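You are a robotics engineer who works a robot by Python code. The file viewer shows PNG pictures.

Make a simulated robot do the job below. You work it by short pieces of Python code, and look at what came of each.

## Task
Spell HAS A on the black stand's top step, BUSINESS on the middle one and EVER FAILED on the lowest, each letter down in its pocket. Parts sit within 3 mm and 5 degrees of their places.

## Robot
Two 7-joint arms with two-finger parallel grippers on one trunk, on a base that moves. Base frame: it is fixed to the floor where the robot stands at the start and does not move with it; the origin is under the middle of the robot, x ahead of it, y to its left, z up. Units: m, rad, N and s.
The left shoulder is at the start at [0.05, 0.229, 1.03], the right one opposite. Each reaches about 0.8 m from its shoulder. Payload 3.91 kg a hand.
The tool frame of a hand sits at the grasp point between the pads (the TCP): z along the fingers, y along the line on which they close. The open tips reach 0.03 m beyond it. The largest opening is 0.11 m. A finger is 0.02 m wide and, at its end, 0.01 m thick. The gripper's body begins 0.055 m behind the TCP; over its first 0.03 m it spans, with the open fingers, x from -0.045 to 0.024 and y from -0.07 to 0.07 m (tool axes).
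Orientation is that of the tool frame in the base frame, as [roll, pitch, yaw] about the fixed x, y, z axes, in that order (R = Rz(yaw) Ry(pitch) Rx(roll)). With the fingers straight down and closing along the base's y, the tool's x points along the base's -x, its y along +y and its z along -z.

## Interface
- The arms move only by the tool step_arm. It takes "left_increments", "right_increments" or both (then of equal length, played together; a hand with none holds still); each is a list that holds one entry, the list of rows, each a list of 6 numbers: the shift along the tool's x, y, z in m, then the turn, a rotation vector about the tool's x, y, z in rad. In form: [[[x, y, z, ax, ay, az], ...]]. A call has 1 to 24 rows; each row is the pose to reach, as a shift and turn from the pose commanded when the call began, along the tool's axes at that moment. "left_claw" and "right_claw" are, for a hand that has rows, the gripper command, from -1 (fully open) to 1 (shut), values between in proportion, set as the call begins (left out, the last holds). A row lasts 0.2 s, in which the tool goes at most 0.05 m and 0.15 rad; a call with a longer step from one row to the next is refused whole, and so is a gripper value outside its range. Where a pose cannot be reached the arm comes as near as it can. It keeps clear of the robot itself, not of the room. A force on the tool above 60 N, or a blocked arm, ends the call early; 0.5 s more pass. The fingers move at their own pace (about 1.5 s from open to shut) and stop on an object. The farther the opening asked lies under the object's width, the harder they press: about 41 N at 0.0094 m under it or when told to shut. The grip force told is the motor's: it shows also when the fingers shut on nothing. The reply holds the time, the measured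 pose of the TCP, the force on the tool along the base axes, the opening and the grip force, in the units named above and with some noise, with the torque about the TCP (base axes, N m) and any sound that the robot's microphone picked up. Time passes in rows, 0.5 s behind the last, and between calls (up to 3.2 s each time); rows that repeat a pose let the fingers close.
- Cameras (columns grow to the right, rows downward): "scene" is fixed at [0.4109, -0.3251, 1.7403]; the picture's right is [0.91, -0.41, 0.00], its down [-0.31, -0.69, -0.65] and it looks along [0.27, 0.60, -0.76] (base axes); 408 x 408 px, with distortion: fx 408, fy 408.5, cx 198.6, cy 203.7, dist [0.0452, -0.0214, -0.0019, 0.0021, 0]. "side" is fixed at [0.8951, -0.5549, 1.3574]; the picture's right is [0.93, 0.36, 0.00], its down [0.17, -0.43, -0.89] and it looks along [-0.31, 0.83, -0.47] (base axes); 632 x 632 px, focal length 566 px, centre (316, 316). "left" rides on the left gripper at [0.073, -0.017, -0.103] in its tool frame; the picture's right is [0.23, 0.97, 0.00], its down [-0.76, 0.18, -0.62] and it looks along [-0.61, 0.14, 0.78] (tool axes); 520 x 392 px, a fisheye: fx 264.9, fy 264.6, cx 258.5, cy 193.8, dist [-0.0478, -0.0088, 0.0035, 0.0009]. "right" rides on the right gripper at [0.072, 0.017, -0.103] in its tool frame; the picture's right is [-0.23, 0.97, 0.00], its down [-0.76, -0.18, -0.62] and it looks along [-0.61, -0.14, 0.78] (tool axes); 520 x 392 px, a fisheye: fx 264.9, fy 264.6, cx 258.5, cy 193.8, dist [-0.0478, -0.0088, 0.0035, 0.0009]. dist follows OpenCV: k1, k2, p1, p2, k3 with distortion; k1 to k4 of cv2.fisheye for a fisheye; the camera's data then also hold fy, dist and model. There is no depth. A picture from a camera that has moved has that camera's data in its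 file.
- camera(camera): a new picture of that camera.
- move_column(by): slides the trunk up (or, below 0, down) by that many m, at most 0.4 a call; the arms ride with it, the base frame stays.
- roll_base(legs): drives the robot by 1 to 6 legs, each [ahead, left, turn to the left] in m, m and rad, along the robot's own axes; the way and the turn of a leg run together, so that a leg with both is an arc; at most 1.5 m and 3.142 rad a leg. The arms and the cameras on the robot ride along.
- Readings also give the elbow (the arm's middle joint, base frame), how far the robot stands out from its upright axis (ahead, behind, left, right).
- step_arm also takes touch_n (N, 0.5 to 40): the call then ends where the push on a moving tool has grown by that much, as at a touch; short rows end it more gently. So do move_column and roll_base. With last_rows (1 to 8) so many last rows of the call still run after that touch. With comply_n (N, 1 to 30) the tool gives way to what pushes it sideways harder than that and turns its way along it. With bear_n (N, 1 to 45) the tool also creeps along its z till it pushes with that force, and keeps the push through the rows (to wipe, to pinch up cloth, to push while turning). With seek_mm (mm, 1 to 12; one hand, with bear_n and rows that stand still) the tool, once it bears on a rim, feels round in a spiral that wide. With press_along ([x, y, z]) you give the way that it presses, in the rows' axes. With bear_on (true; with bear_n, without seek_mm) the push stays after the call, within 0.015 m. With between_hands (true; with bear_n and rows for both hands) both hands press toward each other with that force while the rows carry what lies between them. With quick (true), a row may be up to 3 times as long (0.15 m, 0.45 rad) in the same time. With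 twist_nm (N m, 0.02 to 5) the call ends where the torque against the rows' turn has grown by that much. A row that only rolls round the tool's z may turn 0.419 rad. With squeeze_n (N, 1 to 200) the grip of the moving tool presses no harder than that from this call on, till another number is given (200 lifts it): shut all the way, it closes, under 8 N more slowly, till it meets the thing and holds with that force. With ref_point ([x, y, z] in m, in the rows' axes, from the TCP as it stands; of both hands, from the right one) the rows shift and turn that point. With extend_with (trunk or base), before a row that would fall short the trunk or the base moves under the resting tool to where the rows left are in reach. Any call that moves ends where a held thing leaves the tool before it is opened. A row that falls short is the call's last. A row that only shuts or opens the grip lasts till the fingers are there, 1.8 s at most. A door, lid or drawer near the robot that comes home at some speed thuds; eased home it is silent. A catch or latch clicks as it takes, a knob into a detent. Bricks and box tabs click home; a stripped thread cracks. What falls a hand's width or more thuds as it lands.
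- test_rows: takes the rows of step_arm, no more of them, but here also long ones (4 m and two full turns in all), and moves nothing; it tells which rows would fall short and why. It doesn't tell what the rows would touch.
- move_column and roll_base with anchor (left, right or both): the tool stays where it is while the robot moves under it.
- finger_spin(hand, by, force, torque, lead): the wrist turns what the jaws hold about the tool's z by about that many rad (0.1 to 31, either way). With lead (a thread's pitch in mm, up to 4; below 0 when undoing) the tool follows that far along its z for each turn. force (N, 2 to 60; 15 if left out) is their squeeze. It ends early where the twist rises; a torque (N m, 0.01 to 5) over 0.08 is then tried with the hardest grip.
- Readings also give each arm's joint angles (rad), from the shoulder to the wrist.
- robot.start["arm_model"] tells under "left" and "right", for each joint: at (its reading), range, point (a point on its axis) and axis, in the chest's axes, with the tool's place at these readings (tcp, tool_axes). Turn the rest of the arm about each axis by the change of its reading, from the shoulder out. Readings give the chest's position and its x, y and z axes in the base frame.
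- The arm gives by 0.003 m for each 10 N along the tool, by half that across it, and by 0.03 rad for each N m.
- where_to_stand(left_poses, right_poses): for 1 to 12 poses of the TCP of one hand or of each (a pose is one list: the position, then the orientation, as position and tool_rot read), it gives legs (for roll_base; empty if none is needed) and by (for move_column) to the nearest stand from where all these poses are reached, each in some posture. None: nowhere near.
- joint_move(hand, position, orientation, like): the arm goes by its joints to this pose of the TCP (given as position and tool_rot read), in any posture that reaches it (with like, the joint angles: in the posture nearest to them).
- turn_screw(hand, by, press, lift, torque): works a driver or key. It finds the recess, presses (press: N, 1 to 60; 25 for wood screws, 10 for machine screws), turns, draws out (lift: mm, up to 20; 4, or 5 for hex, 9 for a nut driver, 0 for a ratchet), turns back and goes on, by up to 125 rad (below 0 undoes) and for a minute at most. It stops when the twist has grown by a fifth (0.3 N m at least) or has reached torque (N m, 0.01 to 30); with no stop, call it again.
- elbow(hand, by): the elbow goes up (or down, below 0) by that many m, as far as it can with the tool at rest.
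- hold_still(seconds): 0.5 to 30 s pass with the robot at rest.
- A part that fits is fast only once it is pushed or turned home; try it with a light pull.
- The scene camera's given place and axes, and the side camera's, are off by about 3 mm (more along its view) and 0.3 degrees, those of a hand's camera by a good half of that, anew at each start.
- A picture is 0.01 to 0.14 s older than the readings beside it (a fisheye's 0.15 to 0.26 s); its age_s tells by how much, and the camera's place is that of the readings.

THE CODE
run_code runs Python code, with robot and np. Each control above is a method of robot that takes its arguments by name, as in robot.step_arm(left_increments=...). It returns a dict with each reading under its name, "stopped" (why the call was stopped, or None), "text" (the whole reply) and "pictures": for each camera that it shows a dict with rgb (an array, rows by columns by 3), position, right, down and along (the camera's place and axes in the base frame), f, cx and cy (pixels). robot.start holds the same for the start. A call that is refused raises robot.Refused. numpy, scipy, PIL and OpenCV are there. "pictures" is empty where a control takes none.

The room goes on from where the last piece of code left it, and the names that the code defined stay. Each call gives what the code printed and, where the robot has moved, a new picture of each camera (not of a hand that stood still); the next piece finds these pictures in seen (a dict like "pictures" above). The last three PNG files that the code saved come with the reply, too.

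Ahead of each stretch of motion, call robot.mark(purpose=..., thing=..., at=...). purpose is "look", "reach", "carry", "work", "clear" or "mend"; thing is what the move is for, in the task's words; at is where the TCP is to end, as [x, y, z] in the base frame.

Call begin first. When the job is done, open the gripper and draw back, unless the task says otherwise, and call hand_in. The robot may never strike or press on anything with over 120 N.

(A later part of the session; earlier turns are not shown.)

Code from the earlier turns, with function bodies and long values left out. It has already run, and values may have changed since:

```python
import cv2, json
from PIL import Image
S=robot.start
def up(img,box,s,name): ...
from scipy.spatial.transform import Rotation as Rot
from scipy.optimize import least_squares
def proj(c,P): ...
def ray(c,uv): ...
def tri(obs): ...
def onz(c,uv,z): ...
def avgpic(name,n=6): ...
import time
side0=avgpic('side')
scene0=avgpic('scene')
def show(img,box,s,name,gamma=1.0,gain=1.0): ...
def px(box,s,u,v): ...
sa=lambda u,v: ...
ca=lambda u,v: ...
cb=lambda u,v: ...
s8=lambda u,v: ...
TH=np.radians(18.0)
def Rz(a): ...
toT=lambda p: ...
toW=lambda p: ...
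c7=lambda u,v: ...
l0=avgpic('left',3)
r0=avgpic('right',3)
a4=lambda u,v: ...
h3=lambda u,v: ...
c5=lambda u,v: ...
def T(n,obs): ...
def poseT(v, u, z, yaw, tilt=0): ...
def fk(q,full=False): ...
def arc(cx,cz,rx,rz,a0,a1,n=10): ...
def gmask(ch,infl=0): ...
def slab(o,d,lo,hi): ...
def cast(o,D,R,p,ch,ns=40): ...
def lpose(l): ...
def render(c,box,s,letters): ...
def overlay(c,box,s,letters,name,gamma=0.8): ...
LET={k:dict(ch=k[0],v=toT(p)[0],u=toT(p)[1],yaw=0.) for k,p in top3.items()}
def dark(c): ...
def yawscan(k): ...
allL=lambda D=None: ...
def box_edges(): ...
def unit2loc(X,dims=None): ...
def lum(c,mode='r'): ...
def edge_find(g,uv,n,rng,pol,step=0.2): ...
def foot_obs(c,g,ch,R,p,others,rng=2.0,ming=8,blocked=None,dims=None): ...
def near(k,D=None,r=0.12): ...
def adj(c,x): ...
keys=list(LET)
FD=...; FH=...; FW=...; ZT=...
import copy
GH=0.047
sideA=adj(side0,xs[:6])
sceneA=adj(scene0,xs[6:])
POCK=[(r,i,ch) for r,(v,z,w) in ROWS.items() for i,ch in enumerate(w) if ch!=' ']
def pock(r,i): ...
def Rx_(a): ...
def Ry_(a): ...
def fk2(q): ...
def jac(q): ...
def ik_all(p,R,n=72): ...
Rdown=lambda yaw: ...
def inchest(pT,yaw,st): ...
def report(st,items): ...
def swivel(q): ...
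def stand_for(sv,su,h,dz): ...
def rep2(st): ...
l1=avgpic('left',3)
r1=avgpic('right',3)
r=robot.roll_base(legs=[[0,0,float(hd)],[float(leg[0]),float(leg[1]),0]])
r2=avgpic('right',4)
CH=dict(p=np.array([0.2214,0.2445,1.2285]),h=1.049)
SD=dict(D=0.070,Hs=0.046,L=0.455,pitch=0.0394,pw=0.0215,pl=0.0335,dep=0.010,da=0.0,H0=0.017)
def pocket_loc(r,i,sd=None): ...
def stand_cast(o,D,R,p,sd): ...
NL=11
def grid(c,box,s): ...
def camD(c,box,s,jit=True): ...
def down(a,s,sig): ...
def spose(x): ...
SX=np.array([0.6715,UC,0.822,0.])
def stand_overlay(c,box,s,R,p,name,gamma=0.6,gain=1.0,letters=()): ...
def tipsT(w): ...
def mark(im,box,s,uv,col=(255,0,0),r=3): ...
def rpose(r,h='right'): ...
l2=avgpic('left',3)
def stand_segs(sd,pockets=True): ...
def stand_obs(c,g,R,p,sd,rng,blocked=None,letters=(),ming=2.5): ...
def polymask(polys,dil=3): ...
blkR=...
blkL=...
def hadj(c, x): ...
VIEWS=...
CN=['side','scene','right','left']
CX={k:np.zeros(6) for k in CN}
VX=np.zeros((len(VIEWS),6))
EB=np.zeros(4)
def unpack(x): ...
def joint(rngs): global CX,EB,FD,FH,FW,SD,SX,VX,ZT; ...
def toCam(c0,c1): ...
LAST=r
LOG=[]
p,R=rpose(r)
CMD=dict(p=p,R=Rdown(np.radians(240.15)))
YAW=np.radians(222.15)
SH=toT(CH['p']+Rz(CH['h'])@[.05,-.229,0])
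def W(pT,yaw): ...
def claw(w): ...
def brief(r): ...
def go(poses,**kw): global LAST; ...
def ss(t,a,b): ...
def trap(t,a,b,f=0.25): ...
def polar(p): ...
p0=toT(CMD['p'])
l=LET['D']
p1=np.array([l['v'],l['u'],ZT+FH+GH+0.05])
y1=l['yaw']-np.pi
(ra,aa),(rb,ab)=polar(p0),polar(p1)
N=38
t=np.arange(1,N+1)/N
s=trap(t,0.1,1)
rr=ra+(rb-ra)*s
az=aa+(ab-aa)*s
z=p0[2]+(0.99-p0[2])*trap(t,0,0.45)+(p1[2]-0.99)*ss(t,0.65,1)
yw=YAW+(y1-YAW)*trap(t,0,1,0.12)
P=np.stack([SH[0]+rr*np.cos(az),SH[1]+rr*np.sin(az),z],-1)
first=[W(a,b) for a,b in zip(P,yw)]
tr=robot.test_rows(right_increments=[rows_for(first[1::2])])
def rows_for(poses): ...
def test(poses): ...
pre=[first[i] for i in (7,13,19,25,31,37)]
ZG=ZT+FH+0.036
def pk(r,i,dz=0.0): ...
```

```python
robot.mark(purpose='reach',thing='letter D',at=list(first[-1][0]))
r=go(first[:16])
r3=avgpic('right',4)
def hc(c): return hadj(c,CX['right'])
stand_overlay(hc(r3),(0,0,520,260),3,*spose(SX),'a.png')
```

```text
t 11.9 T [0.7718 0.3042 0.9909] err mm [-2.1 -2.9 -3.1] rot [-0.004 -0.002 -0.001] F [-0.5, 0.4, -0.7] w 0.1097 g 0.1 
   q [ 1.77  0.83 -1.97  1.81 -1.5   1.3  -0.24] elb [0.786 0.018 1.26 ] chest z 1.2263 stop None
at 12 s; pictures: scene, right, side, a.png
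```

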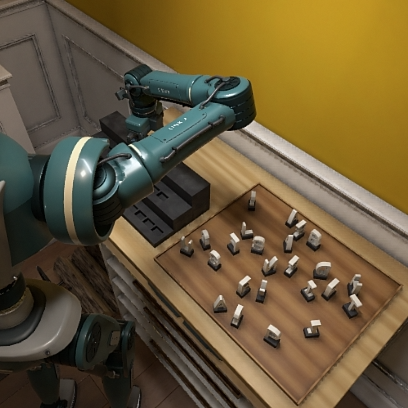

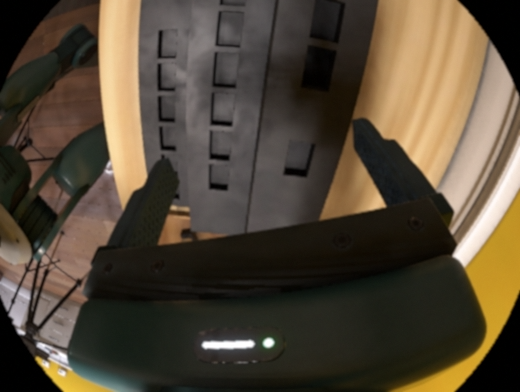

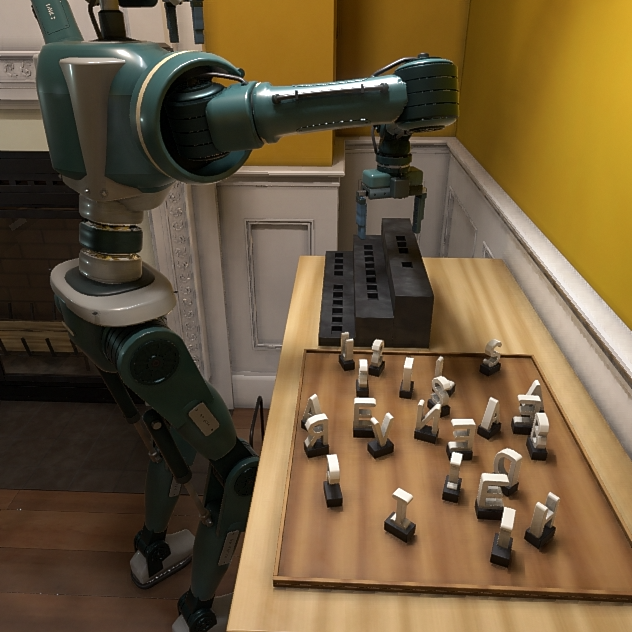

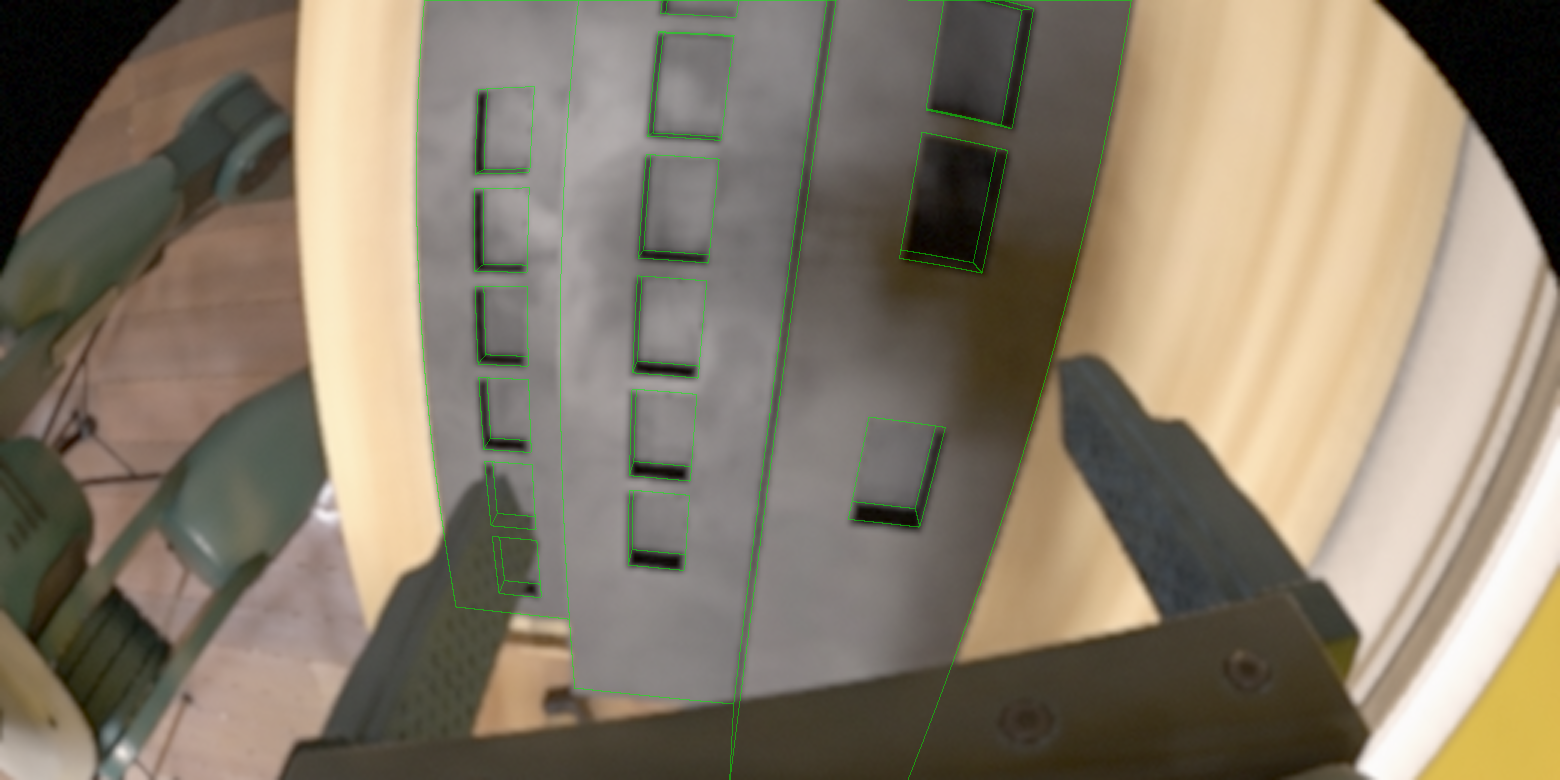

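```python
CAMT_p=Rot.from_euler('xyz',S['right_tool_rot']).as_matrix().T@(S['pictures']['right']['position']-np.array(S['right_position']))
CAMT_R=Rot.from_euler('xyz',S['right_tool_rot']).as_matrix().T@np.array([S['pictures']['right'][k] for k in('right','down','along')]).T
print(CAMT_p,CAMT_R)
def tool_of(c):
    R=np.array([c[k] for k in('right','down','along')]).T@CAMT_R.T;return c['position']-R@CAMT_p,R
for c in (r['pictures']['right'],r3):
    p,R=tool_of(c);print(toT(p),np.round(toT(p-CMD['p'])*1e3,1),c['age_s'])
def stand_rc(views,sx,sd,free,sig,iters=4,s=3,verbose=True):
    # views: (camera,box,blocked,own pose free); compares blurred drawings of the model with the pictures
    names=list(free);steps=dict(pitch=.0001,pw=.0004,pl=.0004,dep=.001,da=.0003,D=.0003,Hs=.0005)
    off=[np.zeros(6) for v in views]
    for it in range(iters):
        rowsJ=[];rowsr=[]
        for j,(c,box,blk,sg) in enumerate(views):
            D,sh=camD(c,box,s);im=c['rgb'][box[1]:box[3],box[0]:box[2]].mean(-1).astype(np.float32)
            def draw(sd_,o):
                R,p=spose(sx);cc=c['position'];Rr=Rot.from_rotvec(o[3:]).as_matrix();cen=p+R@[0.07,0,0.04]
                return stand_cast(cc,D,Rr@R,Rr@(p-cen)+cen+toW(o[:3]),sd_)[0].reshape(sh)
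            lab=draw(sd,off[j]);M=np.stack([down(lab==k,s,sg) for k in range(NL)],-1)
            uv=grid(c,box,1)[0];w=(cv2.dilate((M[...,0]+M[...,4]+M[...,5]>0.01).astype(np.uint8),np.ones((3,3)))==0)
            if blk is not None: w&=~blk(uv).reshape(w.shape)
            topm=(M[...,1:4].sum(-1)>0.98)&w
            F=cv2.GaussianBlur(im*topm,(0,0),4)/(cv2.GaussianBlur(topm.astype(np.float32),(0,0),4)+1e-6)
            w&=cv2.dilate((M[...,7:].sum(-1)>0.03).astype(np.uint8),np.ones((3,3)))>0;w&=F>0.6*np.median(F[w])
            y=(im/np.maximum(F,1))[w];A=np.c_[M[w][:,1:4].sum(1),M[w][:,6:]]
            col=np.linalg.solve(A.T@A+0.3*np.eye(6),A.T@y+0.3*np.array([1,1,.4,.4,.4,.4]));lut=np.r_[1,[col[0]]*3,1,1,col[1:]]
            I=lambda l:down(lut[l],s,sg)[w]
            res=y-I(lab);J=np.zeros((len(y),len(names)+6*len(views)))
            for a,n in enumerate(names):
                J[:,a]=(I(draw(dict(sd,**{n:sd[n]+steps[n]}),off[j]))-I(draw(dict(sd,**{n:sd[n]-steps[n]}),off[j])))/(2*steps[n])
            for a in range(6):
                e=np.zeros(6);e[a]=[.0003,.0003,.0006,.003,.003,.003][a];J[:,len(names)+6*j+a]=(I(draw(sd,off[j]+e))-I(draw(sd,off[j]-e)))/(2*e[a])
            J-=A@np.linalg.lstsq(A,J,rcond=None)[0];wt=1/np.sqrt(1+(res/0.08)**2)
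            rowsJ.append(J*wt[:,None]);rowsr.append(res*wt)
            if verbose and it==iters-1: print('view',j,len(y),res.std(),col)
        J=np.vstack(rowsJ);res=np.concatenate(rowsr);pri=np.r_[[0.02/0.001]*len(names),np.tile(0.3/np.array([.003,.003,.002,.002,.002,.002]),len(views))]
        cur=np.r_[np.zeros(len(names)),np.ravel(off)]
        dx=np.linalg.solve(J.T@J+np.diag(pri**2),J.T@res-pri**2*cur)
        sd=dict(sd)
        for a,n in enumerate(names): sd[n]+=dx[a]
        off=[o+dx[len(names)+6*j:len(names)+6*j+6] for j,o in enumerate(off)]
        if verbose: print(it,{n:round(float(sd[n]),5) for n in names},[np.round(o*1e3,1) for o in off])
    return sd,off
t=time.time()
SD.update(pitch=0.0391,D=0.070,Hs=0.0448)
sd2,off=stand_rc([(hc(r3),(150,2,350,200),blkR,0.8),(hadj(side0,CX['side']),(326,230,420,332),None,0.3),(hadj(scene0,CX['scene']),(72,128,178,240),None,0.4)],SX,SD,['pitch','pw','pl','dep','D','Hs'],0.8,5)
print(time.time()-t)
```

```text
[ 0.0717  0.017  -0.102 ] [[-0.2267 -0.7618 -0.6069]
 [ 0.9739 -0.1773 -0.1412]
 [-0.0001 -0.623   0.7822]]
Traceback (most recent call last):
  File "code21", line 7, in <module>
    for c in (r['pictures']['right'],r3):
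              ~~~~~~~~~~~~~^^^^^^^^^
KeyError: 'right'
at 12 s; pictures: none, as the robot has not moved
```

```python
print(r['pictures'].keys())
for c in (seen['right'],r3):
    p,R=tool_of(c);print(toT(p),np.round(toT(p-CMD['p'])*1e3,1),c['age_s'])
def stand_rc(views,sx,sd,free,sig,iters=4,s=3,verbose=True):
    names=list(free);steps=dict(pitch=.0001,pw=.0004,pl=.0004,dep=.001,da=.0003,D=.0003,Hs=.0005)
    off=[np.zeros(6) for v in views]
    for it in range(iters):
        rowsJ=[];rowsr=[]
        for j,(c,box,blk,sg) in enumerate(views):
            D,sh=camD(c,box,s);im=c['rgb'][box[1]:box[3],box[0]:box[2]].mean(-1).astype(np.float32)
            def draw(sd_,o):
                R,p=spose(sx);cc=c['position'];Rr=Rot.from_rotvec(o[3:]).as_matrix();cen=p+R@[0.07,0,0.04]
                return stand_cast(cc,D,Rr@R,Rr@(p-cen)+cen+toW(o[:3]),sd_)[0].reshape(sh)
            lab=draw(sd,off[j]);M=np.stack([down(lab==k,s,sg) for k in range(NL)],-1)
            uv=grid(c,box,1)[0];w=(cv2.dilate((M[...,0]+M[...,4]+M[...,5]>0.01).astype(np.uint8),np.ones((3,3)))==0)
            if blk is not None: w&=~blk(uv).reshape(w.shape)
            topm=(M[...,1:4].sum(-1)>0.98)&w
            F=cv2.GaussianBlur(im*topm,(0,0),4)/(cv2.GaussianBlur(topm.astype(np.float32),(0,0),4)+1e-6)
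            w&=cv2.dilate((M[...,7:].sum(-1)>0.03).astype(np.uint8),np.ones((3,3)))>0;w&=F>0.6*np.median(F[w])
            y=(im/np.maximum(F,1))[w];A=np.c_[M[w][:,1:4].sum(1),M[w][:,6:]]
            col=np.linalg.solve(A.T@A+0.3*np.eye(6),A.T@y+0.3*np.array([1,1,.4,.4,.4,.4]));lut=np.r_[1,[col[0]]*3,1,1,col[1:]]
            I=lambda l:down(lut[l],s,sg)[w]
            res=y-I(lab);J=np.zeros((len(y),len(names)+6*len(views)))
            for a,n in enumerate(names):
                J[:,a]=(I(draw(dict(sd,**{n:sd[n]+steps[n]}),off[j]))-I(draw(dict(sd,**{n:sd[n]-steps[n]}),off[j])))/(2*steps[n])
            for a in range(6):
                e=np.zeros(6);e[a]=[.0003,.0003,.0006,.003,.003,.003][a];J[:,len(names)+6*j+a]=(I(draw(sd,off[j]+e))-I(draw(sd,off[j]-e)))/(2*e[a])
            J-=A@np.linalg.lstsq(A,J,rcond=None)[0];wt=1/np.sqrt(1+(res/0.08)**2)
            rowsJ.append(J*wt[:,None]);rowsr.append(res*wt)
            if verbose and it==iters-1: print('view',j,len(y),res.std(),col)
        J=np.vstack(rowsJ);res=np.concatenate(rowsr);pri=np.r_[[0.02/0.001]*len(names),np.tile(0.3/np.array([.003,.003,.002,.002,.002,.002]),len(views))]
        cur=np.r_[np.zeros(len(names)),np.ravel(off)]
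        dx=np.linalg.solve(J.T@J+np.diag(pri**2),J.T@res-pri**2*cur)
        sd=dict(sd)
        for a,n in enumerate(names): sd[n]+=dx[a]
        off=[o+dx[len(names)+6*j:len(names)+6*j+6] for j,o in enumerate(off)]
        if verbose: print(it,{n:round(float(sd[n]),5) for n in names},[np.round(o*1e3,1) for o in off])
    return sd,off
t=time.time()
SD.update(pitch=0.0391,D=0.070,Hs=0.0448)
sd2,off=stand_rc([(hc(r3),(150,2,350,200),blkR,0.8),(hadj(side0,CX['side']),(326,230,420,332),None,0.3),(hadj(scene0,CX['scene']),(72,128,178,240),None,0.4)],SX,SD,['pitch','pw','pl','dep','D','Hs'],0.8,5)
print(time.time()-t)
```

```text
dict_keys([])
[0.771  0.3063 0.9934] [-2.9 -0.8 -0.6] 0.225
[0.771  0.3063 0.9934] [-2.9 -0.8 -0.6] 0.225
0 {'pitch': 0.03911, 'pw': 0.02115, 'pl': 0.03299, 'dep': 0.01074, 'D': 0.07021, 'Hs': 0.04483} [array([ 0. , -0.4,  1.1, -0.5,  0.4, -0.1]), array([-0. ,  0.1, -0.2, -0.8, -0.8,  0.4]), array([ 0.1,  0.1, -0.4, -0.1, -0.5, -0.4])]
1 {'pitch': 0.0391, 'pw': 0.021, 'pl': 0.03281, 'dep': 0.01098, 'D': 0.0703, 'Hs': 0.04489} [array([-0. , -0.4,  1.5, -0.6, -0.2,  0.1]), array([-0. ,  0.2, -0.3, -0.6, -1.1,  0.5]), array([ 0. ,  0.1, -0.6, -0.3, -0.1, -0.4])]
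2 {'pitch': 0.03908, 'pw': 0.02092, 'pl': 0.03272, 'dep': 0.01107, 'D': 0.07031, 'Hs': 0.04495} [array([ 0. , -0.4,  1.8, -0.6, -0.6,  0.2]), array([-0. ,  0.3, -0.4, -0.6, -0.9,  0.6]), array([ 0.1,  0.1, -0.7,  0. , -0. , -0.3])]
3 {'pitch': 0.03906, 'pw': 0.02089, 'pl': 0.03265, 'dep': 0.0111, 'D': 0.0703, 'Hs': 0.04501} [array([ 0. , -0.4,  2. , -0.7, -0.6,  0.4]), array([ 0. ,  0.3, -0.5, -0.5, -0.6,  0.7]), array([ 0.1,  0.1, -0.9,  0.1,  0.1, -0.2])]
view 0 4231 0.06457605 [ 0.9657  0.7777  0.0921  0.2522  0.0511 -0.002 ]
view 1 2120 0.12094551 [ 1.1002  0.9117 -0.1185  0.3815  0.4     0.1822]
view 2 2052 0.08544624 [1.0543 0.8492 0.4    0.0484 0.4    0.0503]
4 {'pitch': 0.03904, 'pw': 0.02086, 'pl': 0.03261, 'dep': 0.0111, 'D': 0.07031, 'Hs': 0.04504} [array([ 0. , -0.4,  2.1, -0.7, -0.8,  0.5]), array([ 0. ,  0.4, -0.6, -0.3, -0.5,  0.6]), array([ 0.2,  0.1, -1. , -0. ,  0.2, -0.2])]
73.11832046508789
at 12 s; pictures: none, as the robot has not moved
```

```python
SD.update(pitch=0.039,pw=0.021,pl=0.033,dep=0.011,D=0.070,Hs=0.045,L=0.451,H0=0.019)
FW,FD,FH=0.032,0.020,0.014
GY=dict(D=-50.4,E1=180.7,E2=4,E3=-3.2,E4=-181.5,L=149.1,I1=72.6,I2=-37.2,A1=142.3,A2=45.2,A3=-3.7,F=-102.2,R=20,V=28.5,S1=68,S2=91.4,S3=118.5,S4=-139.1,N=-20.7,U=107.9,B=87.2,H=40.7)
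def coarse(pa,ya,pb,yb,n=4,zc=0.94):
    out=[W([pa[0],pa[1],zc],ya)]
    for s in np.arange(1,n+1)/n:
        p=np.array(pa[:2])*(1-s)+np.array(pb[:2])*s;d=p-SH[:2];rr=np.linalg.norm(d)
        if rr<0.24 and s<1: p=SH[:2]+d/rr*0.24
        out.append(W([p[0],p[1],zc],ya+(yb-ya)*s))
    return out+[W(pb,yb)]
lp=lambda k,z=None:np.array([LET[k]['v'],LET[k]['u'],ZG if z is None else z])
pre=[first[i] for i in (21,26,31,37)]
for k in GY:
    a=pre+coarse(lp('D'),y1,pk(0,10,0.04),np.pi/2)+coarse(pk(0,10),np.pi/2,lp(k),np.radians(GY[k]),6)
    try: print(k,test(a)[:230])
    except Exception as e: print(k,e)
```

```text
D every row is in reach
E1 every row is in reach
E2 every row is in reach
E3 every row is in reach
E4 every row is in reach
L every row is in reach
I1 every row is in reach
I2 every row is in reach
A1 every row is in reach
A2 every row is in reach
A3 every row is in reach
F every row is in reach
R every row is in reach
V every row is in reach
S1 every row is in reach
S2 every row is in reach
S3 every row is in reach
S4 every row is in reach
N every row is in reach
U every row is in reach
B every row is in reach
H every row is in reach
at 12 s; pictures: scene, side
```

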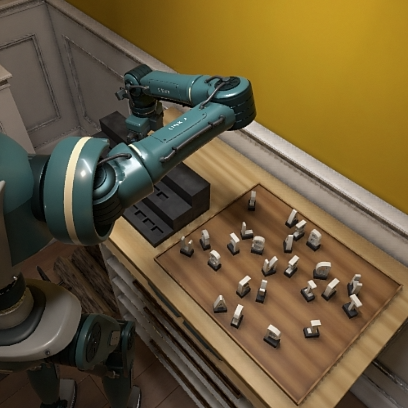

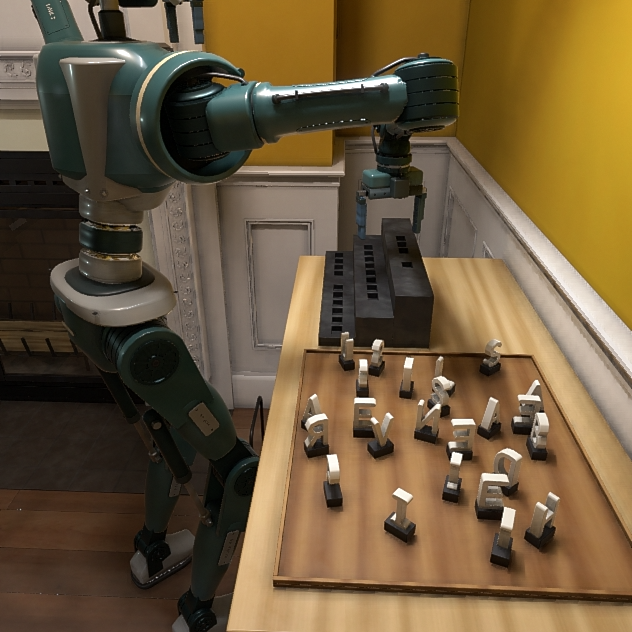

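```python
OPEN=0.034
r=go(first[16:],right_claw=claw(OPEN));YAW=y1
h1=avgpic('right',3);p,R=tool_of(h1);print(toT(p),np.round(toT(p-CMD['p'])*1e3,1))
overlay(hc(h1),(130,20,390,260),5,allL(),'a.png')
```

```text
t 16.6 T [ 0.895  -0.2383  0.9128] err mm [-1.3 -1.7 -0.4] rot [-0.002  0.001  0.   ] F [0.2, -0.6, 0.1] w 0.0336 g 0.1 
   q [ 1.84  1.94 -2.11  1.3  -1.6   1.28  1.  ] elb [ 0.607 -0.252  1.191] chest z 1.2261 stop None
[ 0.8941 -0.2378  0.9133] [-2.2 -1.2  0.1]
at 17 s; pictures: scene, right, side, a.png
```

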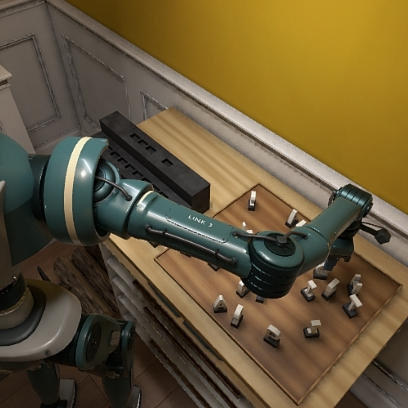

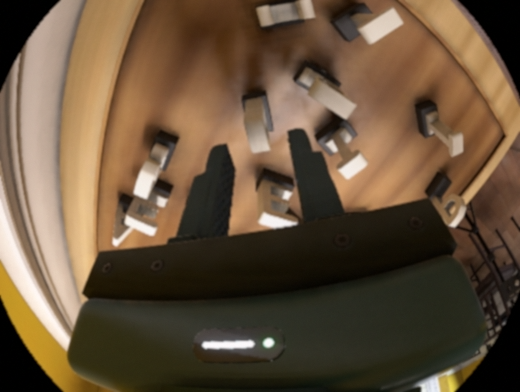

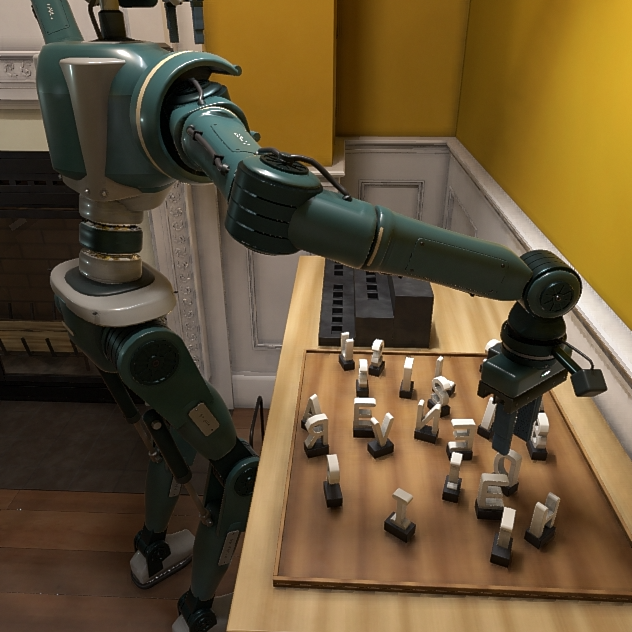

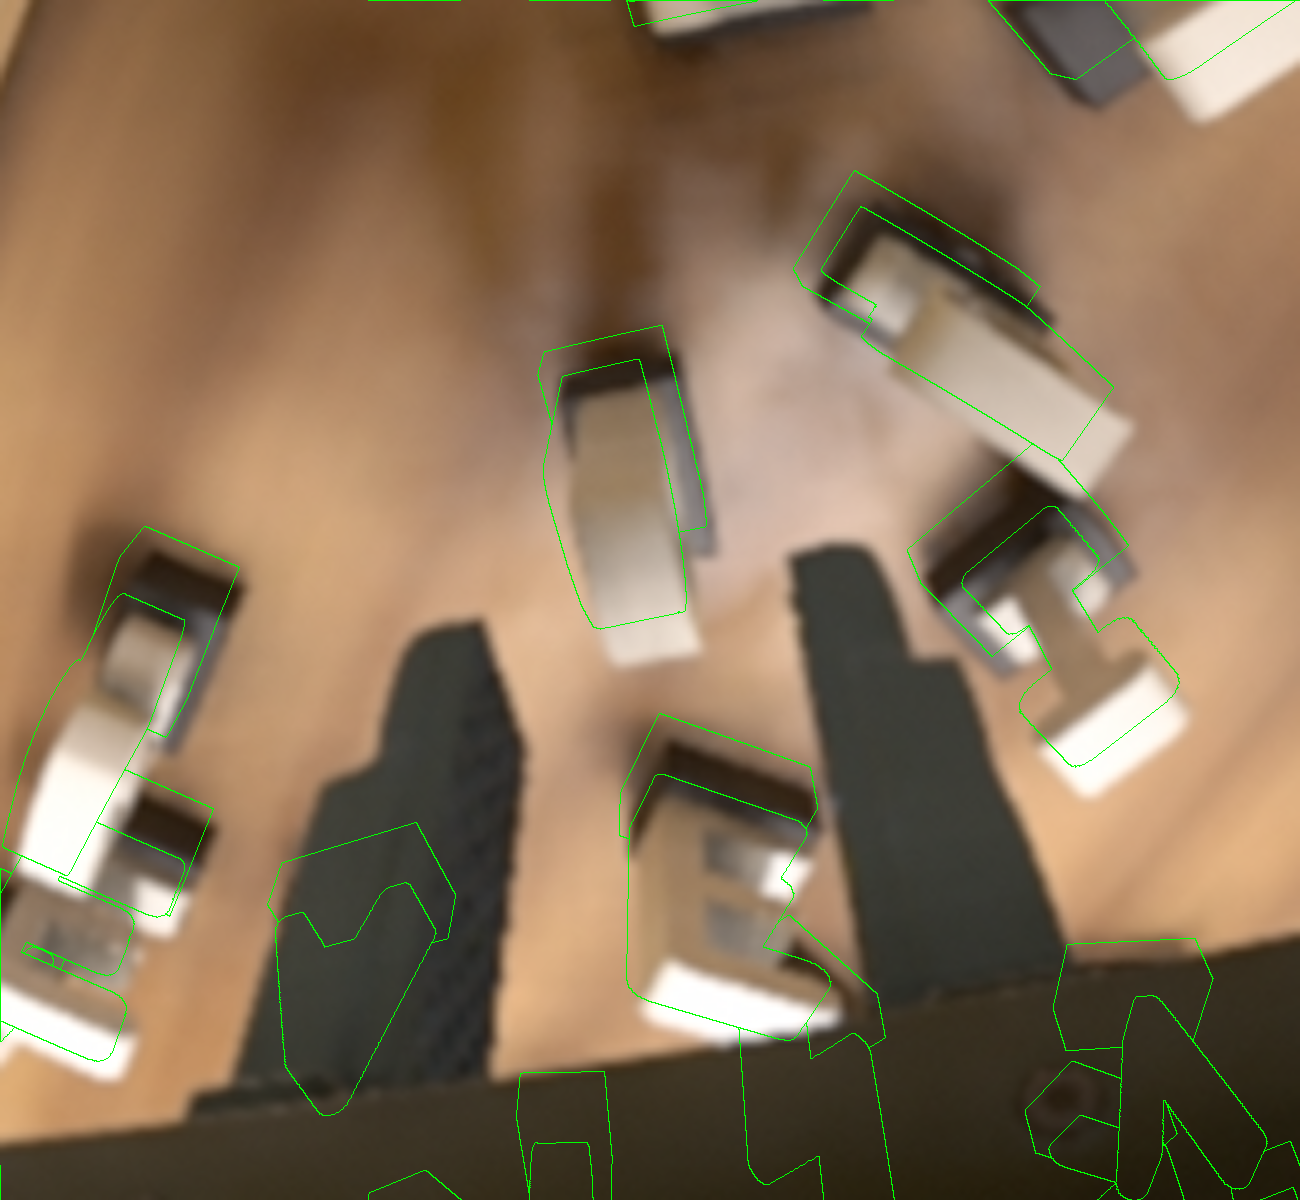

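```python
def camT(x=None):
    c=dict(h1);c['position']=CAMT_p.copy();c['right'],c['down'],c['along']=CAMT_R.T
    return hadj(c,CX['right'] if x is None else x)
BODY=[(82,290),(95,246),(110,248),(168,240),(385,204),(432,196),(455,200),(460,255),(490,330),(470,392),(60,392)]
def blk_w(w,dil=3):
    c=camT();polys=[BODY]
    for s in(-1,1):
        for z0,z1,t in((0.008,0.03,0.0105),(-0.02,0.01,0.017),(-0.045,-0.02,0.021),(-0.06,-0.04,0.024)):
            P=[[x,s*(w/2+y),z] for x in(-.0105,.0105) for y in(0,t) for z in(z0,z1)]
            polys.append(cv2.convexHull(proj(c,P).astype(np.float32))[:,0])
    return polymask(polys,dil)
b=blk_w(0.0336,0);uv=grid(h1,(0,0,520,392),1)[0];m=b(uv).reshape(392,520)
im=show(h1['rgb'],(0,0,520,392),3,None,0.6);mm=cv2.resize(m.astype(np.uint8),None,fx=3,fy=3,interpolation=0);im[(mm!=np.roll(mm,1,0))|(mm!=np.roll(mm,1,1))]=(255,0,0);Image.fromarray(im).save('b.png')
def fit_view(c,blk,rngs=(6,4,2.5,1.5),x0=None,rot=0.002,ks=None):
    # the camera's own error (table axes) from the feet of the letters left on the tray
    x=np.zeros(6) if x0 is None else np.array(x0,float);g=lum(c);ks=ks or list(LET)
    cam=lambda x:adj(c,np.r_[toW(x[:3]),toW(x[3:])])
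    for rng in rngs:
        cc=cam(x);Ps=[];Ns=[];Us=[]
        for k in ks:
            R,p=lpose(LET[k]);uv=proj(cc,p)[0]
            if not(8<uv[0]<512 and 8<uv[1]<260) or np.linalg.norm(p-cc['position'])>0.42: continue
            try: X,N,uv=foot_obs(cc,g,LET[k]['ch'],R,p,near(k),rng,ming=5,blocked=blk)
            except IndexError: continue
            if len(X): Ps.append(unit2loc(X)@R.T+p);Ns.append(N);Us.append(uv)
        P,N,U=map(np.concatenate,(Ps,Ns,Us))
        f=lambda x:np.r_[((proj(cam(x),P)-U)*N).sum(1)+EB[2],x/np.array([.005]*3+[rot]*3)]
        sol=least_squares(f,x,loss='soft_l1',f_scale=0.3,x_scale=1e-3);x=sol.x
    return x,len(P),np.std(sol.fun[:-6]),cam(x)
x,n,e,cc=fit_view(hc(h1),blk_w(0.0336),rngs=(4,3,2,1.5),x0=np.r_[Rdown(YAW)@[0.004,-0.002,0],0,0,0]);print(x*1e3,n,e)
overlay(cc,(100,0,470,260),4,allL(),'a.png')
```

```text
[ 6.3664 -4.0458 -3.3432  9.4485  8.4529  8.0277] 496 0.41545755683167873
at 17 s; pictures: b.png, a.png
```

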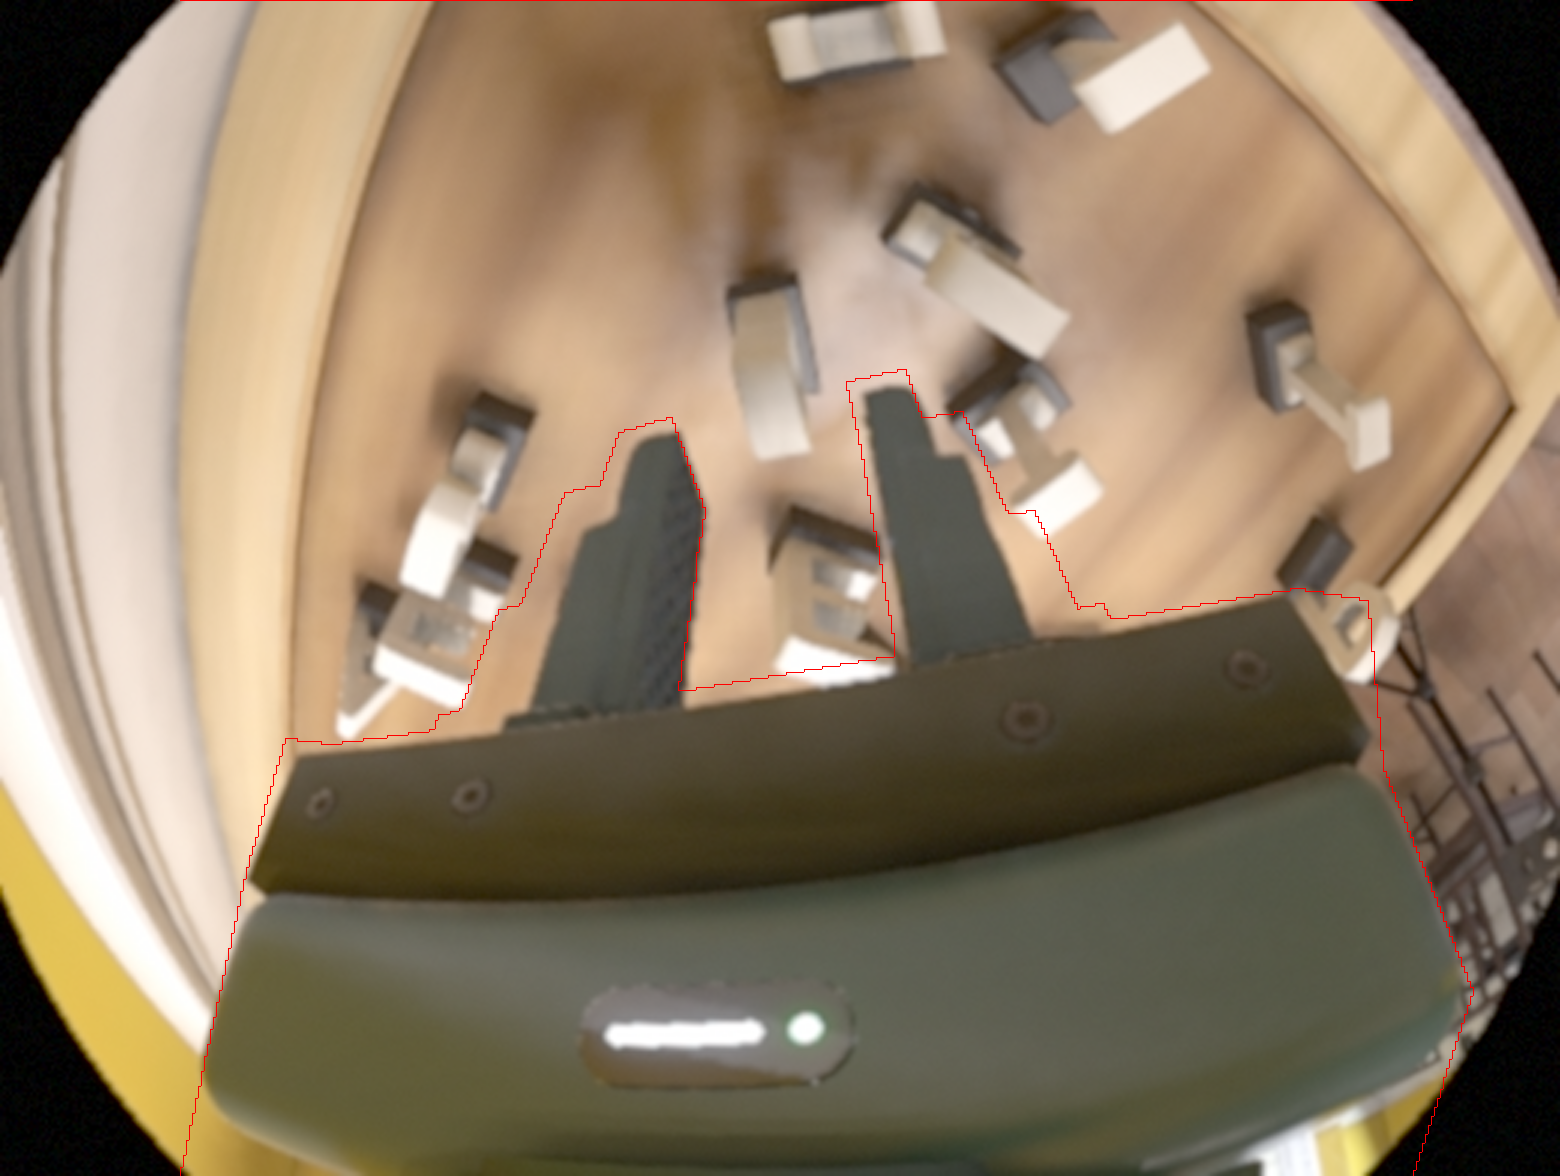

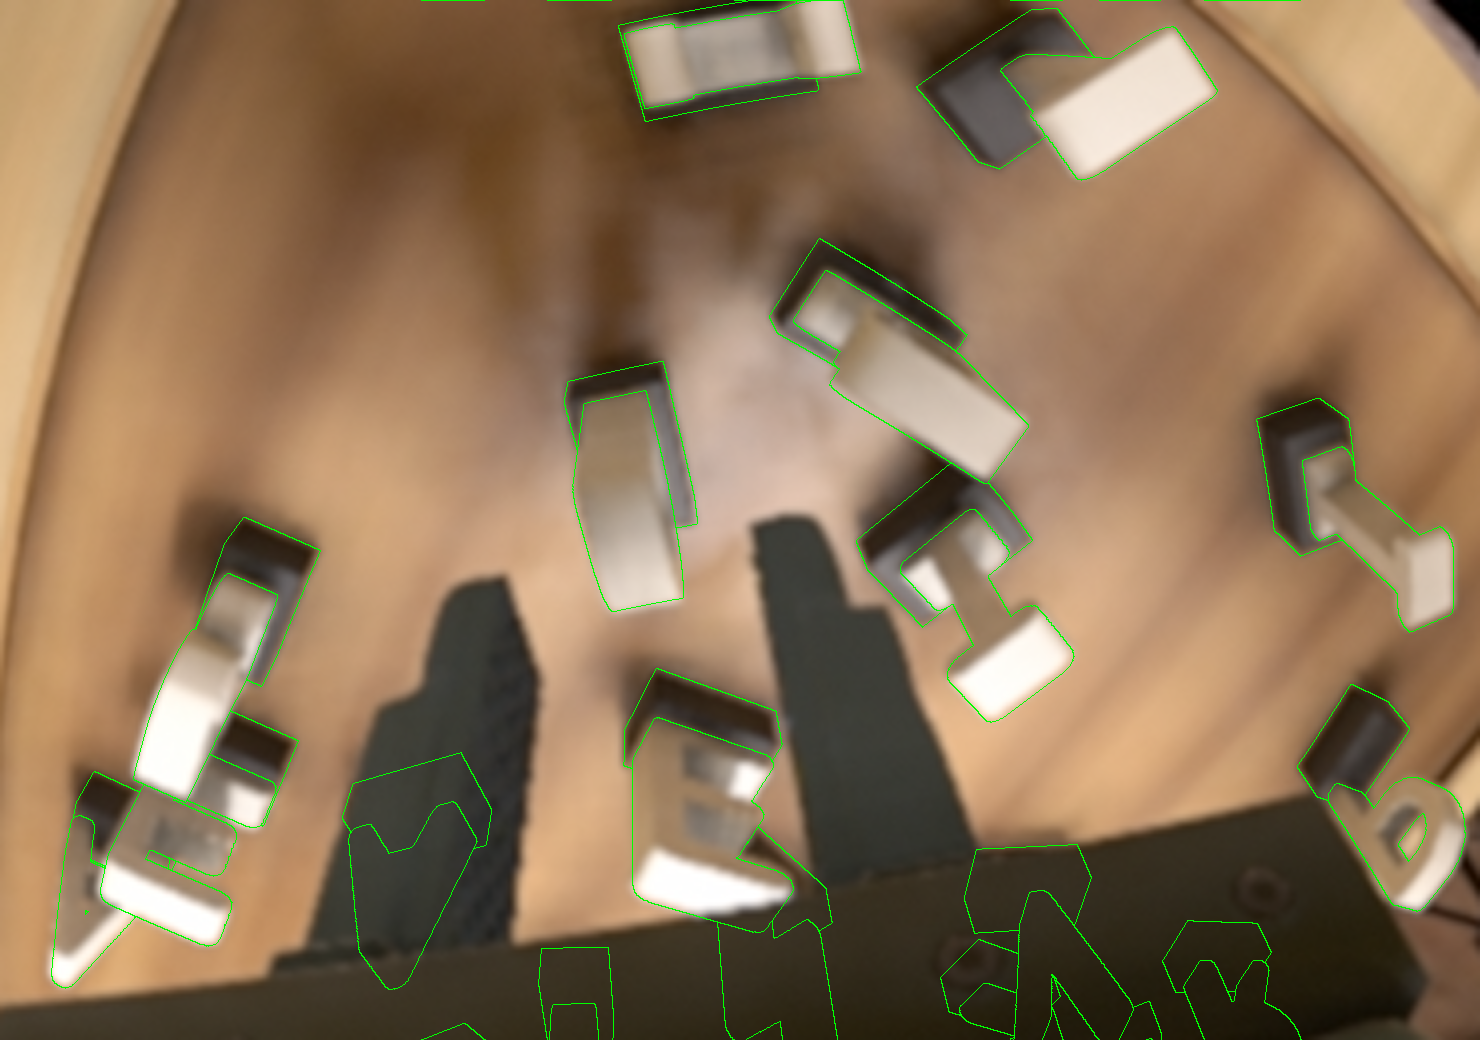

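```python
def stand_segs(sd,pockets=True):
    D,Hs,L,da,H0=sd['D'],sd['Hs'],sd['L']/2,sd['da'],sd['H0'];E=[]
    for k in range(3):
        a0,a1,z=(k-.5)*D-da,(k+.5)*D-da,k*Hs;zb=(k-1)*Hs if k else -H0
        E+=[((a0,-L,z),(a0,L,z)),((a0,-L,zb),(a0,L,zb))]
        for s in(-1,1): E+=[((a0,s*L,z),(a1,s*L,z)),((a0,s*L,z),(a0,s*L,zb))]
    E+=[((a1,-L,z),(a1,L,z)),((a1,-L,z),(a1,-L,-H0)),((-.5*D-da,-L,-H0),(a1,-L,-H0))]
    E=np.array(E,float);C=np.array([pocket_loc(r,i,sd) for r,i,ch in POCK]);w,l=sd['pw']/2,sd['pl']/2
    q=np.array([[(-w,-l,0),(w,-l,0)],[(-w,l,0),(w,l,0)],[(-w,-l,0),(-w,l,0)],[(w,-l,0),(w,l,0)]])
    return np.concatenate([E,(C[:,None,None]+q[None]).reshape(-1,2,3)])
_so=stand_obs
def stand_obs2(c,g,R,p,sd,rng,blocked=None,letters=(),ming=2.5):
    I,Ts,N,uv,o=_so(c,g,R,p,sd,rng,blocked,letters,ming)
    la=[stand_cast(c['position'],ray(c,uv+N*s),R,p,sd)[0] for s in(-1.8,1.8)] if len(I) else [I,I]
    ok=(I<21)|(la[0]>=7)|(la[1]>=7)
    return I[ok],Ts[ok],N[ok],uv[ok],o[ok]
FP=np.array([0.010,0.029])
def fing_pts(K,fp):
    # K rows: side, width, x sign (or fraction), dz from tip, dy outward
    return np.stack([K[:,2]*fp[0],K[:,0]*(K[:,1]/2+K[:,4]),fp[1]-K[:,3]],-1)
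def fing_obs(ct,g,w,rng,fp):
    K=[];Tn=[]
    for s in(-1,1):
        vis=(s*w/2-ct['position'][1])*s>0.004
        if vis:
            for f in np.linspace(-.7,.7,12): K.append([s,w,f,0,0]);Tn.append([1,0,0])
        for dz in np.linspace(0.003,0.04,25): K.append([s,w,-1 if vis else 1,dz,0]);Tn.append([0,0,1])
        for dy in np.linspace(0.001,0.005,5): K.append([s,w,1,0,dy]);Tn.append([0,1,0])
    K=np.array(K);P=fing_pts(K,fp);uv=proj(ct,P);tn=proj(ct,P+np.array(Tn)*1e-4)-uv;tn/=np.linalg.norm(tn,axis=1)[:,None];N=np.stack([tn[:,1],-tn[:,0]],-1)
    cen=proj(ct,np.stack([0*K[:,0],K[:,0]*(w/2+0.004),P[:,2]-0.004],-1));N*=np.sign(((uv-cen)*N).sum(1))[:,None]
    s,m=edge_find(g,uv,N,rng,1);ok=m>12
    return K[ok],N[ok],(uv+N*s[:,None])[ok]
def toolcam(name):
    c=dict(S['pictures'][name]);p,R=rpose(S,name);c['position']=R.T@(c['position']-p)
    for k in('right','down','along'): c[k]=R.T@c[k]
    return c
TC={k:toolcam(k) for k in('left','right')}
VIEWS=VIEWS[:8]+[('right',r3,blkR),('right',h1,blk_w(0.0336))];WID=[0,0]+[.1098]*7+[.0336]
VX=np.vstack([VX[:8],np.zeros(6),toCam(hc(h1),cc)])
FK=['D','Hs','L','H0','pitch']
def unpack(x):
    i=0;cx={}
    for k in CN: cx[k]=x[i:i+6];i+=6
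    vx=x[i:i+6*len(VIEWS)].reshape(-1,6);i+=vx.size
    sx=x[i:i+4];i+=4;sd=dict(SD);sd.update(zip(FK,x[i:i+5]));i+=5
    eb=x[i:i+4];i+=4;zt=x[i];dims=x[i+1:i+4];i+=4;fp=x[i:i+2];i+=2
    return cx,vx,sx,sd,eb,zt,dims,fp,x[i:].reshape(-1,3)
GONE={}
def joint(rngs):
    global CX,VX,SX,SD,EB,ZT,FW,FD,FH,FP
    for rng,frng in rngs:
        OB=[]
        for j,(n,c,b) in enumerate(VIEWS):
            cc=hadj(c,CX[n]+VX[j]);g=lum(c)
            so=stand_obs2(cc,g,*spose(SX),SD,rng,b,[l for l,k in zip(allL(),LET) if k in('U','S1')]) if j<9 else [np.zeros(0,int)]*5
            fo=[]
            for i,k in enumerate(keys):
                R,p=lpose(LET[k]);uv=proj(cc,p)[0]
                if not(8<uv[0]<g.shape[1]-8 and 8<uv[1]<g.shape[0]-8) or (j>1 and np.linalg.norm(p-cc['position'])>0.75) or j==8: continue
                try: X,N,uv=foot_obs(cc,g,LET[k]['ch'],R,p,near(k),min(rng,2.5),blocked=b)
                except IndexError: continue
                if len(X): fo.append((np.full(len(X),i),X,N,uv))
            OB.append((so,[np.concatenate(a) for a in zip(*fo)] if fo else None,fing_obs(hadj(TC[n],CX[n]),g,WID[j],frng,FP) if j>1 else None))
        def res(x,split=False):
            cx,vx,sx,sd,eb,zt,dims,fp,lp=unpack(x);E=stand_segs(sd);R,p=spose(sx);out=[]
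            for j,(n,c,b) in enumerate(VIEWS):
                cc=hadj(c,cx[n]+vx[j]);(I,Ts,N,uv,o),fo,gi=OB[j];e=eb[CN.index(n)]
                out.append((((proj(cc,(E[I,0]+(E[I,1]-E[I,0])*Ts[:,None])@R.T+p)-uv)*N).sum(1)+e*o)*0.4 if len(I) else np.zeros(0))
                if fo is not None:
                    i,X,N,uv=fo;Pl=unit2loc(X,dims);y=lp[i,2];P=toW(np.stack([lp[i,0]+Pl[:,0]*np.cos(y)-Pl[:,1]*np.sin(y),lp[i,1]+Pl[:,0]*np.sin(y)+Pl[:,1]*np.cos(y),zt+Pl[:,2]],-1))
                    out.append((((proj(cc,P)-uv)*N).sum(1)+e)*0.5)
                if gi is not None and len(gi[0]):
                    K,N,uv=gi;out.append((((proj(hadj(TC[n],cx[n]),fing_pts(K,fp))-uv)*N).sum(1)+e)*0.3)
            if split: return out
            for k in CN: out.append(0.3*cx[k]/(np.array([.003,.003,.006,.005,.005,.005]) if k in CN[:2] else np.array([.002,.002,.003,.004,.004,.004])))
            out.append(0.3*(vx/np.array([.0009]*3+[.0012]*3)).ravel()*np.repeat([100,100]+[1]*(len(VIEWS)-2),6));out.append(eb*2)
            out.append(0.3*(fp-[.01,.03])/[.0005,.002])
            return np.concatenate(out)
        x0=np.r_[np.ravel([CX[k] for k in CN]),VX.ravel(),SX,[SD[k] for k in FK],EB,ZT,FW,FD,FH,FP,np.ravel([[LET[k]['v'],LET[k]['u'],LET[k]['yaw']] for k in keys])]
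        nobs=sum(len(o) for o in res(x0,True))
        def rob(x):
            f=res(x);a=f[:nobs];f[:nobs]=np.sign(a)*0.15*np.sqrt(2*(np.sqrt(1+(a/0.15)**2)-1));return f
        sol=least_squares(rob,x0,x_scale='jac',max_nfev=10)
        CX,VX,SX,SD,EB,ZT,(FW,FD,FH),FP,lp=unpack(sol.x)
        for i,k in enumerate(keys): LET[k]['v'],LET[k]['u'],LET[k]['yaw']=lp[i]
        print(rng,SX,{k:round(float(SD[k]),4) for k in FK},EB,round(ZT,4),np.array([FW,FD,FH]),FP,[(len(o),round(float(np.std(o)),2)) for o in res(sol.x,True) if len(o)])
    print(CX);print(np.round(VX*1e3,1))
t=time.time();joint([(2,7),(2,4),(1.5,2),(1.5,1.5)]);print(time.time()-t)
```

```text
2 [0.6685 0.3491 0.8185 0.0013] {'D': 0.07, 'Hs': 0.0447, 'L': 0.4494, 'H0': 0.0182, 'pitch': 0.0388} [-0.1056 -0.0059 -0.1999 -0.339 ] 0.8054 [0.0319 0.02   0.0143] [0.0097 0.0295] [(405, 0.12), (768, 0.11), (504, 0.05), (345, 0.09), (423, 0.08), (45, 0.08), (76, 0.18), (426, 0.07), (83, 0.49), (650, 0.12), (12, 0.13), (56, 0.29), (549, 0.1), (39, 0.05), (50, 0.24), (575, 0.09), (12, 0.05), (60, 0.62), (563, 0.07), (74, 0.04), (562, 0.16), (76, 0.23), (453, 0.15), (71, 0.18)]
2 [0.6685 0.3491 0.8185 0.0012] {'D': 0.0699, 'Hs': 0.0447, 'L': 0.4493, 'H0': 0.0182, 'pitch': 0.0388} [-0.1013 -0.0033 -0.193  -0.3332] 0.8055 [0.0319 0.02   0.0143] [0.0096 0.0295] [(408, 0.12), (776, 0.11), (507, 0.06), (344, 0.09), (424, 0.09), (45, 0.08), (76, 0.18), (424, 0.07), (80, 0.07), (647, 0.1), (14, 0.13), (56, 0.18), (551, 0.1), (39, 0.05), (50, 0.26), (573, 0.09), (12, 0.05), (60, 0.21), (567, 0.08), (75, 0.04), (779, 0.11), (78, 0.22), (457, 0.15), (72, 0.18)]
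1.5 [0.6685 0.3491 0.8185 0.0012] {'D': 0.0699, 'Hs': 0.0447, 'L': 0.4493, 'H0': 0.0182, 'pitch': 0.0388} [-0.1038 -0.0048 -0.1933 -0.3297] 0.8054 [0.0319 0.02   0.0143] [0.0096 0.0295] [(410, 0.11), (775, 0.1), (512, 0.04), (343, 0.08), (423, 0.08), (45, 0.07), (73, 0.09), (424, 0.07), (82, 0.06), (646, 0.07), (13, 0.14), (55, 0.07), (551, 0.1), (39, 0.05), (47, 0.15), (574, 0.09), (12, 0.05), (58, 0.07), (567, 0.07), (75, 0.04), (790, 0.11), (75, 0.1), (453, 0.12), (72, 0.18)]
1.5 [0.6685 0.3491 0.8185 0.0012] {'D': 0.0699, 'Hs': 0.0447, 'L': 0.4494, 'H0': 0.0182, 'pitch': 0.0388} [-0.1046 -0.0042 -0.1935 -0.3302] 0.8054 [0.0319 0.02   0.0143] [0.0096 0.0295] [(410, 0.11), (773, 0.09), (514, 0.04), (343, 0.08), (423, 0.08), (45, 0.08), (72, 0.07), (424, 0.07), (82, 0.06), (645, 0.07), (13, 0.14), (55, 0.06), (551, 0.1), (39, 0.05), (45, 0.12), (574, 0.09), (12, 0.05), (59, 0.07), (567, 0.07), (75, 0.04), (791, 0.11), (74, 0.08), (452, 0.12), (72, 0.18)]
{'side': array([-0.0039,  0.0012,  0.0045, -0.003 ,  0.0006,  0.0032]), 'scene': array([-0.0041,  0.0018,  0.0084, -0.0029,  0.0033,  0.0018]), 'right': array([-0.001 ,  0.001 , -0.0009,  0.0037, -0.0008,  0.0007]), 'left': array([0.0004, 0.0008, 0.0001, 0.0065, 0.0002, 0.0007])}
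[[-0.   0.   0.  -0.   0.   0. ]
 [-0.   0.   0.  -0.   0.   0. ]
 [ 0.7  0.2 -0.2  0.3  0.6  0.4]
 [ 0.1  0.2  0.4  0.1 -0.7  0.2]
 [ 0.8  0.1 -1.5  0.4  0.5  1.4]
 [ 0.1  0.5 -0.2  0.2 -0.1 -1. ]
 [ 0.4 -0.   0.3  0.9  0.4 -0.4]
 [ 0.4  0.1 -0.7 -0.4 -0.2  1.5]
 [ 1.  -0.   1.7  1.2 -2.  -0.2]
 [ 0.4 -0.5 -0.1 -1.4  3.5 -2.7]]
41.85684132575989
at 17 s; pictures: none, as the robot has not moved
```

```python
LET0=copy.deepcopy(LET);SX0=SX.copy()
ct=camT()
for p in [(868,394),(905,392),(937,455),(965,460),(1032,636),(675,433),(635,445),(617,520),(585,532),(532,712)]:
    d=ray(ct,px((0,0),3,*p))[0];print(p,ct['position']+d*(0.0096-ct['position'][0])/d[0])
def tool_true(cc):
    ct=camT();A=np.array([cc[k] for k in('right','down','along')]).T;B=np.array([ct[k] for k in('right','down','along')]).T
    R=A@B.T;return cc['position']-R@ct['position'],R
x,n,e,cc=fit_view(hc(h1),blk_w(0.0336),rngs=(3,2,1.5),rot=0.001);print(x*1e3,n,e)
p,R=tool_true(cc);print(toT(p),toT(p-CMD['p'])*1e3,toT(Rot.from_matrix(R@CMD['R'].T).as_rotvec()))
Rl,pl=lpose(LET['D']);print('letter in tool',R.T@(pl-p))
```

```text
(868, 394) [0.0096 0.0184 0.0274]
(905, 392) [0.0096 0.025  0.0254]
(937, 455) [0.0096 0.0266 0.0015]
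(965, 460) [ 0.0096  0.0305 -0.0014]
(1032, 636) [ 0.0096  0.0306 -0.0407]
(675, 433) [ 0.0096 -0.018   0.0279]
(635, 445) [ 0.0096 -0.0258  0.0268]
(617, 520) [ 0.0096 -0.0248  0.0011]
(585, 532) [ 0.0096 -0.0301 -0.0005]
(532, 712) [ 0.0096 -0.0297 -0.0396]
[ 0.0405 -0.4274 -0.2978  0.3549  2.0362  5.4432] 512 0.2895309816282693
[ 0.8935 -0.2384  0.9131] [-2.7091 -1.7327 -0.0832] [-0.0023  0.0018  0.0041]
letter in tool [-0.0028 -0.0021  0.1076]
at 17 s; pictures: none, as the robot has not moved
```

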